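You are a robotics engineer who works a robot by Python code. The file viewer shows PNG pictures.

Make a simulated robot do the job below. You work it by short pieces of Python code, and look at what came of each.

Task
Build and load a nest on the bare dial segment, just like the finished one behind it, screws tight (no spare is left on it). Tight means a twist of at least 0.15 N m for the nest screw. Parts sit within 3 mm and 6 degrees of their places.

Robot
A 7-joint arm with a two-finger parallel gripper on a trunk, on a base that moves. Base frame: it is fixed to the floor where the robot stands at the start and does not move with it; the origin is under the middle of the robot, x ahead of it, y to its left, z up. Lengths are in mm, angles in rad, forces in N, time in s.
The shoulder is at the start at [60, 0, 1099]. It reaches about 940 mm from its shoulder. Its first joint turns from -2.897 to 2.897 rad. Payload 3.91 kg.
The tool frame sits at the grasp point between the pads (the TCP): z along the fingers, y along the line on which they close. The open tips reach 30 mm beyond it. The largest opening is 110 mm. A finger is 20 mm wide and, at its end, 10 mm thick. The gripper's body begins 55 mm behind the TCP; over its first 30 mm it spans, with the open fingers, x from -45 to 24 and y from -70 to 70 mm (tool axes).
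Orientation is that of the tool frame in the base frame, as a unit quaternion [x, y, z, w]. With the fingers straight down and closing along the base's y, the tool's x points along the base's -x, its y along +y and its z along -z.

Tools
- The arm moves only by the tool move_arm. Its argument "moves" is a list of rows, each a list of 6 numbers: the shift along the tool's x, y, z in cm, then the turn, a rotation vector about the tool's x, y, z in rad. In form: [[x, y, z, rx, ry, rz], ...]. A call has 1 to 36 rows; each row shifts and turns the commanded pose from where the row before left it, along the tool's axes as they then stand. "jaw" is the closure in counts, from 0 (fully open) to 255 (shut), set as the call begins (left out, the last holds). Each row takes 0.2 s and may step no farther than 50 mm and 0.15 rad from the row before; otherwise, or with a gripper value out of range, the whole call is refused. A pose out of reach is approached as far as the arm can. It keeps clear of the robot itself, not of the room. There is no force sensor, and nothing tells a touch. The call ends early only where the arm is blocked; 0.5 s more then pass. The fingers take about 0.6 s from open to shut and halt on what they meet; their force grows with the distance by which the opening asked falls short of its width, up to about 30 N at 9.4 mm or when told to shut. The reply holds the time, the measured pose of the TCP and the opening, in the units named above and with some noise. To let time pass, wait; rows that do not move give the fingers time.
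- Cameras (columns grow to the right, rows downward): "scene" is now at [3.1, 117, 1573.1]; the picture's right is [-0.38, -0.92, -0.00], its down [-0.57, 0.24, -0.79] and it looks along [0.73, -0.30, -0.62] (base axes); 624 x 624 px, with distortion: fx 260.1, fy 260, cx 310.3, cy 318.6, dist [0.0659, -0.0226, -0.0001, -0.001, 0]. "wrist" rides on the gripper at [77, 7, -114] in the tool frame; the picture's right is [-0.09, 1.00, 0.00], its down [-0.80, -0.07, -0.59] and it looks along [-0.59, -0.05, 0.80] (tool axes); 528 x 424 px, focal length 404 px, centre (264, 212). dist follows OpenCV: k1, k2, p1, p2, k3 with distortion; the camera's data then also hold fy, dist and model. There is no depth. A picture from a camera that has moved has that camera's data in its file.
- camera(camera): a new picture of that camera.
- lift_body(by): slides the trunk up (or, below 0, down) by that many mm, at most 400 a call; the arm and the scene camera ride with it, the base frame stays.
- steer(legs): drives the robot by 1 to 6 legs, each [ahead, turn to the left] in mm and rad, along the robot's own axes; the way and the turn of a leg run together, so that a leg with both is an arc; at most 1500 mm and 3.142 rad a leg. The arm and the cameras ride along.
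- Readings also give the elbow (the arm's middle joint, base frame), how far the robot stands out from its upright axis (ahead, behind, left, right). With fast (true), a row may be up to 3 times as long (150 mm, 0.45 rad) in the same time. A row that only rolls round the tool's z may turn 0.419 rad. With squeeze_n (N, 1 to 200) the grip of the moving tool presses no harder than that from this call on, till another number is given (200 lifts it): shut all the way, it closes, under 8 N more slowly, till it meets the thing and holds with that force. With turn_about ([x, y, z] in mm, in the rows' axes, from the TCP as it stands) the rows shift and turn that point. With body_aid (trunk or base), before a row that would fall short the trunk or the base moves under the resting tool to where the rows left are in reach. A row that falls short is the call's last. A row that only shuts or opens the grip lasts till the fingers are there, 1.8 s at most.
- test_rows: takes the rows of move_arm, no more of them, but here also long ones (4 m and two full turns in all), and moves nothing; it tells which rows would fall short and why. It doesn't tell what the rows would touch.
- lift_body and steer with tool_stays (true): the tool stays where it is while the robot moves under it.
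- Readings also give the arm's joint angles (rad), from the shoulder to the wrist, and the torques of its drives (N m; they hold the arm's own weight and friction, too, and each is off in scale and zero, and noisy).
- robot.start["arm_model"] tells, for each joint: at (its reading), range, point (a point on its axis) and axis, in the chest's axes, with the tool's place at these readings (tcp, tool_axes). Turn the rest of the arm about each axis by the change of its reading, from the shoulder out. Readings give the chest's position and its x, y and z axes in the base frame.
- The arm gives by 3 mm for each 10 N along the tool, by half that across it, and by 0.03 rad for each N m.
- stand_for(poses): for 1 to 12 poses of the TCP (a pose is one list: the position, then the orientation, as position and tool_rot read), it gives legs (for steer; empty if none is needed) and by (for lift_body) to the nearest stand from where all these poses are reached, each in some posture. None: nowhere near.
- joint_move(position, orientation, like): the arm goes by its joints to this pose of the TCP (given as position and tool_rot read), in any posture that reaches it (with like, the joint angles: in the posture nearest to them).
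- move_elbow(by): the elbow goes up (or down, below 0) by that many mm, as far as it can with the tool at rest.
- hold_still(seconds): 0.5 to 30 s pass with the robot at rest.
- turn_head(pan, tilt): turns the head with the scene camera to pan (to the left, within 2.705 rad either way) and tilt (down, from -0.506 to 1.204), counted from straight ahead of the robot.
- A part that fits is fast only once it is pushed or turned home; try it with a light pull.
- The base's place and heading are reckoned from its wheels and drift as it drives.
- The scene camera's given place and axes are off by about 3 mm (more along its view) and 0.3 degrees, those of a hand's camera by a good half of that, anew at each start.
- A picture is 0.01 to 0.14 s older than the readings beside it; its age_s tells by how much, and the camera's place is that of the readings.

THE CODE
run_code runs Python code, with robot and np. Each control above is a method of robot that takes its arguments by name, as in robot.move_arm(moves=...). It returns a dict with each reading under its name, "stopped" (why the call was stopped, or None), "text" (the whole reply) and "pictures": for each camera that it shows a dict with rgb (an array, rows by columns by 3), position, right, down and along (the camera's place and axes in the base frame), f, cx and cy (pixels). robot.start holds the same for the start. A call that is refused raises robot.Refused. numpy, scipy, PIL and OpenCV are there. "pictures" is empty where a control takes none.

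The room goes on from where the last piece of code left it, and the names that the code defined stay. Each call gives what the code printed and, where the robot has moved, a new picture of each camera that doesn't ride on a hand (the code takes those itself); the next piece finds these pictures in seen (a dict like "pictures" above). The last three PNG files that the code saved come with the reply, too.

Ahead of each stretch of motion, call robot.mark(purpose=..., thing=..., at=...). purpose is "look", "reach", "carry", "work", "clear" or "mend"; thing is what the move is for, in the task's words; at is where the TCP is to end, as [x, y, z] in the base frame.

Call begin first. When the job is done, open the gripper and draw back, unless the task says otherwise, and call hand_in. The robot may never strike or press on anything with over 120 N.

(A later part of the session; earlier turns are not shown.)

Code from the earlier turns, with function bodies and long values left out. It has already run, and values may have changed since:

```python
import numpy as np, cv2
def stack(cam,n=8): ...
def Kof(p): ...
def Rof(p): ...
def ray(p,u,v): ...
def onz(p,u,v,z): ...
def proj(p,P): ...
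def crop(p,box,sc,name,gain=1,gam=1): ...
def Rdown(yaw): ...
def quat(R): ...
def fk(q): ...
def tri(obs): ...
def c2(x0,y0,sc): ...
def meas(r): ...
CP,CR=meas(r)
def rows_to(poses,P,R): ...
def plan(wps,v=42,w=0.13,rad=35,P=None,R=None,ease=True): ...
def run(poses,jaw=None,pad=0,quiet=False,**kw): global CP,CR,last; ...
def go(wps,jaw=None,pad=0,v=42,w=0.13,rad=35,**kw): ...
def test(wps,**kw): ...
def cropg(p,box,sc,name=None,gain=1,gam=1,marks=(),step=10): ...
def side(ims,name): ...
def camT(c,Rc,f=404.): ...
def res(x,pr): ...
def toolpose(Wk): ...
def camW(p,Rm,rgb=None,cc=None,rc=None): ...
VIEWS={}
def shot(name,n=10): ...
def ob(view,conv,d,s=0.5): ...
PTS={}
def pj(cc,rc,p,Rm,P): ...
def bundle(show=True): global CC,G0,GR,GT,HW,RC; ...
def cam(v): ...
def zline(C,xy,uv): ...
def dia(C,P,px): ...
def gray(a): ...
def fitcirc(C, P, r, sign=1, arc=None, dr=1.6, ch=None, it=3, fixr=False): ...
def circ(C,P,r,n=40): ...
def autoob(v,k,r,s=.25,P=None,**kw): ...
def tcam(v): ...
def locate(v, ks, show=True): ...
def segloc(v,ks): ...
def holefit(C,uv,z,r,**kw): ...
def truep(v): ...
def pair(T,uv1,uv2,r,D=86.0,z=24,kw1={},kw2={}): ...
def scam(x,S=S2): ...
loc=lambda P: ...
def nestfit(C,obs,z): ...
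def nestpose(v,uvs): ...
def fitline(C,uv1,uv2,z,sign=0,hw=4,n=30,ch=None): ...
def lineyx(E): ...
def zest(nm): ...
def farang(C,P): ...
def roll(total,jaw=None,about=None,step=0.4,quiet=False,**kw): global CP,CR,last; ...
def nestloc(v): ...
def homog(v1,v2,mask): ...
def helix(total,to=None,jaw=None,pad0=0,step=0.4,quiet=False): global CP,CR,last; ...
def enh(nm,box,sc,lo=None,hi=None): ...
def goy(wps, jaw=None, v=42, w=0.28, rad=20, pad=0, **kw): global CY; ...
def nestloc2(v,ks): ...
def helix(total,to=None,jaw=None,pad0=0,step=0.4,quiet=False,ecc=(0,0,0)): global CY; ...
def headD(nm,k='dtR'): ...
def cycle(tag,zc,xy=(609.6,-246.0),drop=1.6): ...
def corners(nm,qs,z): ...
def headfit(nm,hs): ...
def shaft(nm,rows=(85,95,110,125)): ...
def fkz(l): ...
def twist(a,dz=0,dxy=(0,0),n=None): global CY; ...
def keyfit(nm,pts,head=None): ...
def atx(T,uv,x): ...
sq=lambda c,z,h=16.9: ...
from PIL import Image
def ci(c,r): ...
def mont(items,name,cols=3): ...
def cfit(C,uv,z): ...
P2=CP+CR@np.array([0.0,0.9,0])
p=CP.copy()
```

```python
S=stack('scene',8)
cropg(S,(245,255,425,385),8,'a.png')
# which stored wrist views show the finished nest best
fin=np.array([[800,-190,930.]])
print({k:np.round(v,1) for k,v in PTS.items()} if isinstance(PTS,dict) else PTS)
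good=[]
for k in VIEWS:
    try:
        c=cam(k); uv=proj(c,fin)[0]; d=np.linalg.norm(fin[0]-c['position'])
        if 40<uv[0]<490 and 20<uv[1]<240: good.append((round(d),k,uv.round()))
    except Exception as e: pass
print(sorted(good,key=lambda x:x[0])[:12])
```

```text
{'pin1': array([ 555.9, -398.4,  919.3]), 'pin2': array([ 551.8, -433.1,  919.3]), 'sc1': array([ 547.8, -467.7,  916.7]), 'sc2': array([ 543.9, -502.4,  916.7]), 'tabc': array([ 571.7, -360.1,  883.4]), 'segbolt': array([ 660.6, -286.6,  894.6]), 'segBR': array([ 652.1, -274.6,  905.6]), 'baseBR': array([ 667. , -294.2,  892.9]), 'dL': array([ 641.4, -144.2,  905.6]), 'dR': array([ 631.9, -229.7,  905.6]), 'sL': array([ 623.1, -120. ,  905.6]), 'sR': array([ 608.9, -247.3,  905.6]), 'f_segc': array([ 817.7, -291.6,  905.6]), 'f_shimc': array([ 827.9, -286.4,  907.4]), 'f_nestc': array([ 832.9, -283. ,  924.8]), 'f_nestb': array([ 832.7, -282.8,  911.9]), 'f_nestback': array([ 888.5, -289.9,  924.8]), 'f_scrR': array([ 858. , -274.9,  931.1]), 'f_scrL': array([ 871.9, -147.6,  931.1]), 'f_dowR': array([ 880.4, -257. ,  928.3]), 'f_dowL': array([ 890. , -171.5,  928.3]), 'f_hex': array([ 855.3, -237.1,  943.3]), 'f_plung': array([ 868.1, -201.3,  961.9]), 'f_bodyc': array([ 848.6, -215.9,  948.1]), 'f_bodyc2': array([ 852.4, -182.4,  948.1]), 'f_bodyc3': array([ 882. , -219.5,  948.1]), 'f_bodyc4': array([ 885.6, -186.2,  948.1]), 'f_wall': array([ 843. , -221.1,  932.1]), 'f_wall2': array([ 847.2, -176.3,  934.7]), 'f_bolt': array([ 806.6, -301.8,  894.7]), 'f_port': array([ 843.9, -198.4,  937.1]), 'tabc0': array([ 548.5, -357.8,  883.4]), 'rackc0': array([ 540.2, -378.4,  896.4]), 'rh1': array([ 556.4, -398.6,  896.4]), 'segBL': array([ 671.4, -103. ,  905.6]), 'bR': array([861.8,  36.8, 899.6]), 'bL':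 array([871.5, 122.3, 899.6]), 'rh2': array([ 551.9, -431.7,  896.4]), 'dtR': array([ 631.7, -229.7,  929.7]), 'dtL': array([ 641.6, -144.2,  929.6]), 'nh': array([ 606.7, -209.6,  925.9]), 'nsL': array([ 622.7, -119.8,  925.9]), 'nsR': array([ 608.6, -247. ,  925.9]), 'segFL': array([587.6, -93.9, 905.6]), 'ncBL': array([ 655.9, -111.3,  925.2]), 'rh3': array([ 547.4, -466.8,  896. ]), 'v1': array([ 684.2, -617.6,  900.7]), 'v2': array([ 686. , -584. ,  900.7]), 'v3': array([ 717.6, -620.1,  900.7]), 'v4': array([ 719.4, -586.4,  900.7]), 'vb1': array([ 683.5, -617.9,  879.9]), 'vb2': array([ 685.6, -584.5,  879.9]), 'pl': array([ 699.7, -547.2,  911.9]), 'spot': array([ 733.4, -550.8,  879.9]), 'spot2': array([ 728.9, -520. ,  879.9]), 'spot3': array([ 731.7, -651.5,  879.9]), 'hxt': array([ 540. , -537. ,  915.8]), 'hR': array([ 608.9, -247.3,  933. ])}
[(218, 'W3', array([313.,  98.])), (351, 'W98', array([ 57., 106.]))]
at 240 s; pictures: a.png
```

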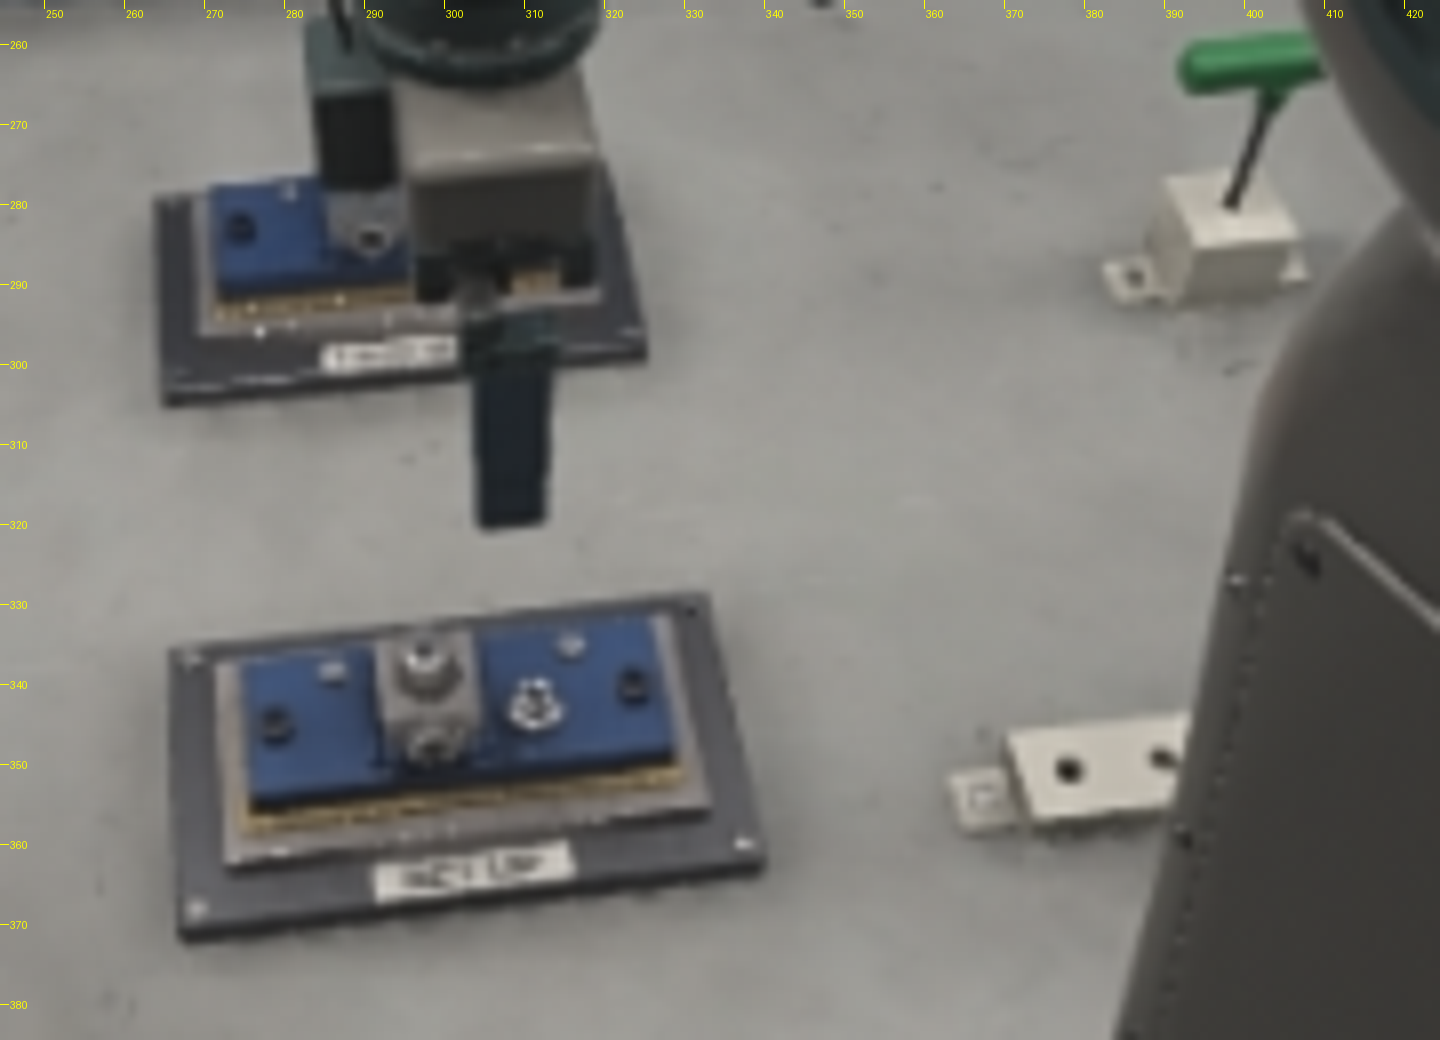

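```python
off=(PTS['dtR']+PTS['dtL'])/2-(PTS['f_dowR']+PTS['f_dowL'])/2; off[2]=0
print(off)
c=cam('W98')
mk=[proj(c,PTS[k]+off) for k in ('f_plung','f_hex','f_scrL','f_dowL','f_dowR','f_bodyc','f_bodyc2','f_bodyc3','f_bodyc4')]
cropg(c,(220,0,370,180),6,'a.png',marks=mk)
fin=PTS['f_plung'];good=[]
for k in VIEWS:
    try:
        cc=cam(k); uv=proj(cc,fin)[0]; d=np.linalg.norm(fin-cc['position'])
        if 20<uv[0]<510 and 10<uv[1]<250 and (fin-cc['position'])@np.array(cc['along'])>0: good.append((round(d),k,uv.round()))
    except Exception as e: pass
good.sort(key=lambda x:x[0]);print(good[:5])
k=good[0][1]
Image.fromarray(np.clip(VIEWS[k]['rgb'],0,255).astype(np.uint8)).resize((1320,1060),Image.LANCZOS).save('b.png')
```

```text
[-248.54218388   27.30458039    0.        ]
[(194, 'W2', array([294., 133.])), (226, 'W3', array([315., 240.]))]
at 240 s; pictures: a.png, b.png
```

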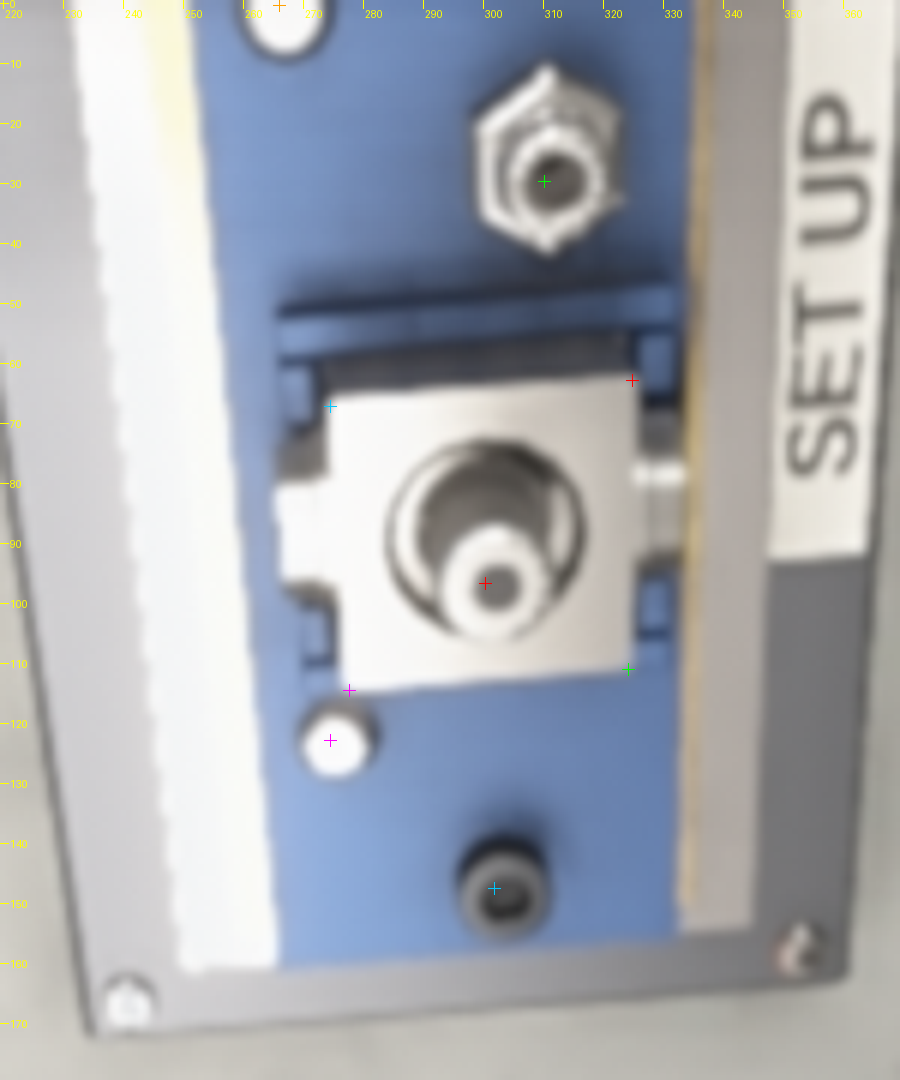

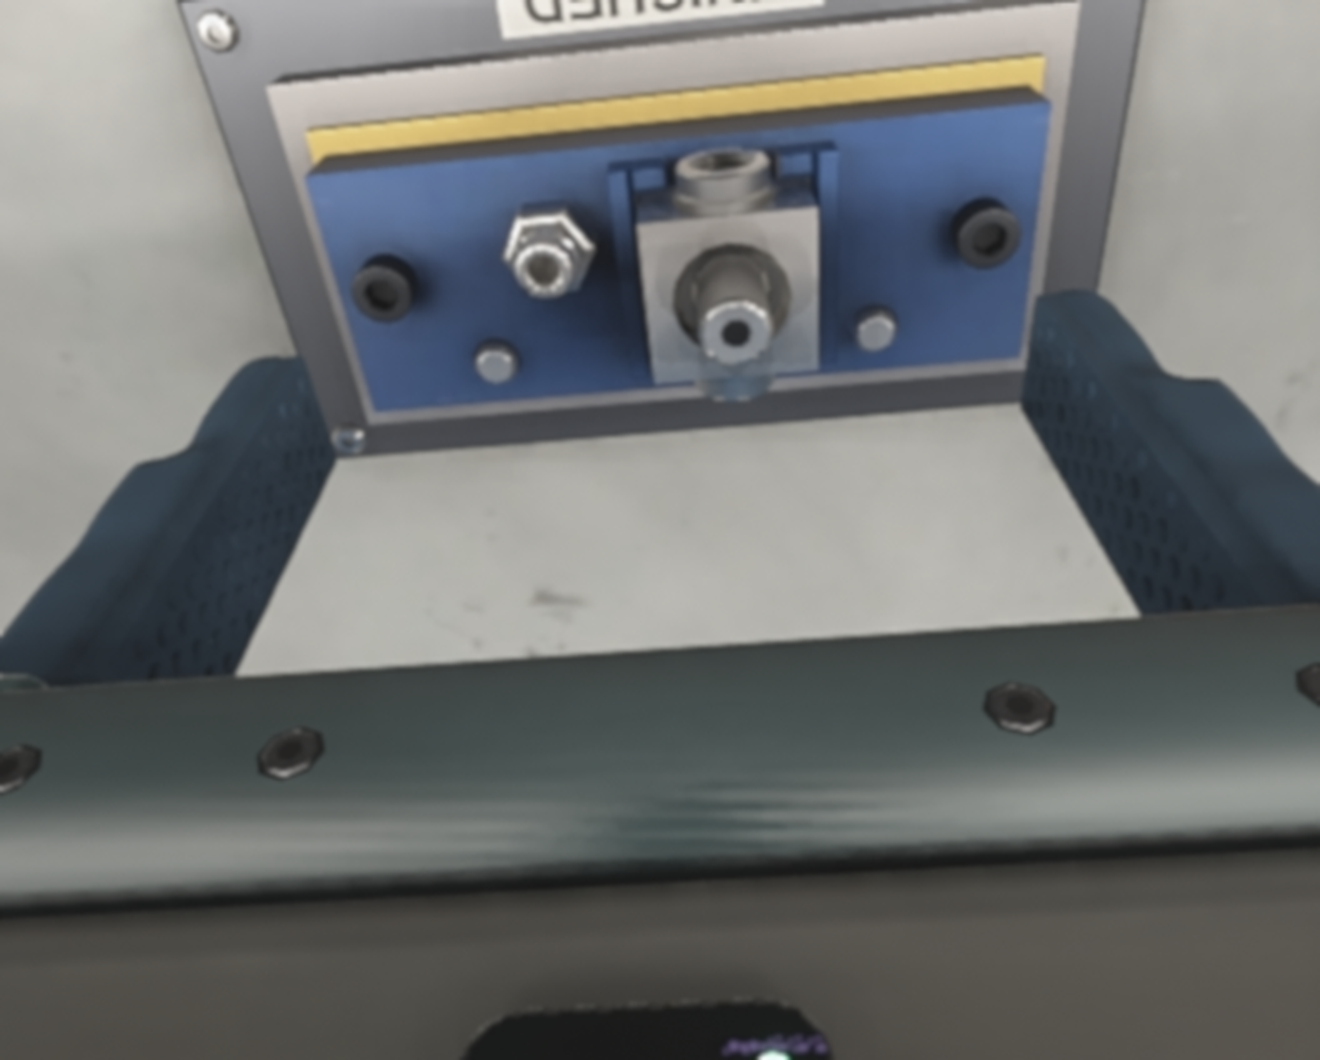

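Request:
hand_in()

```text
Handed in.
```

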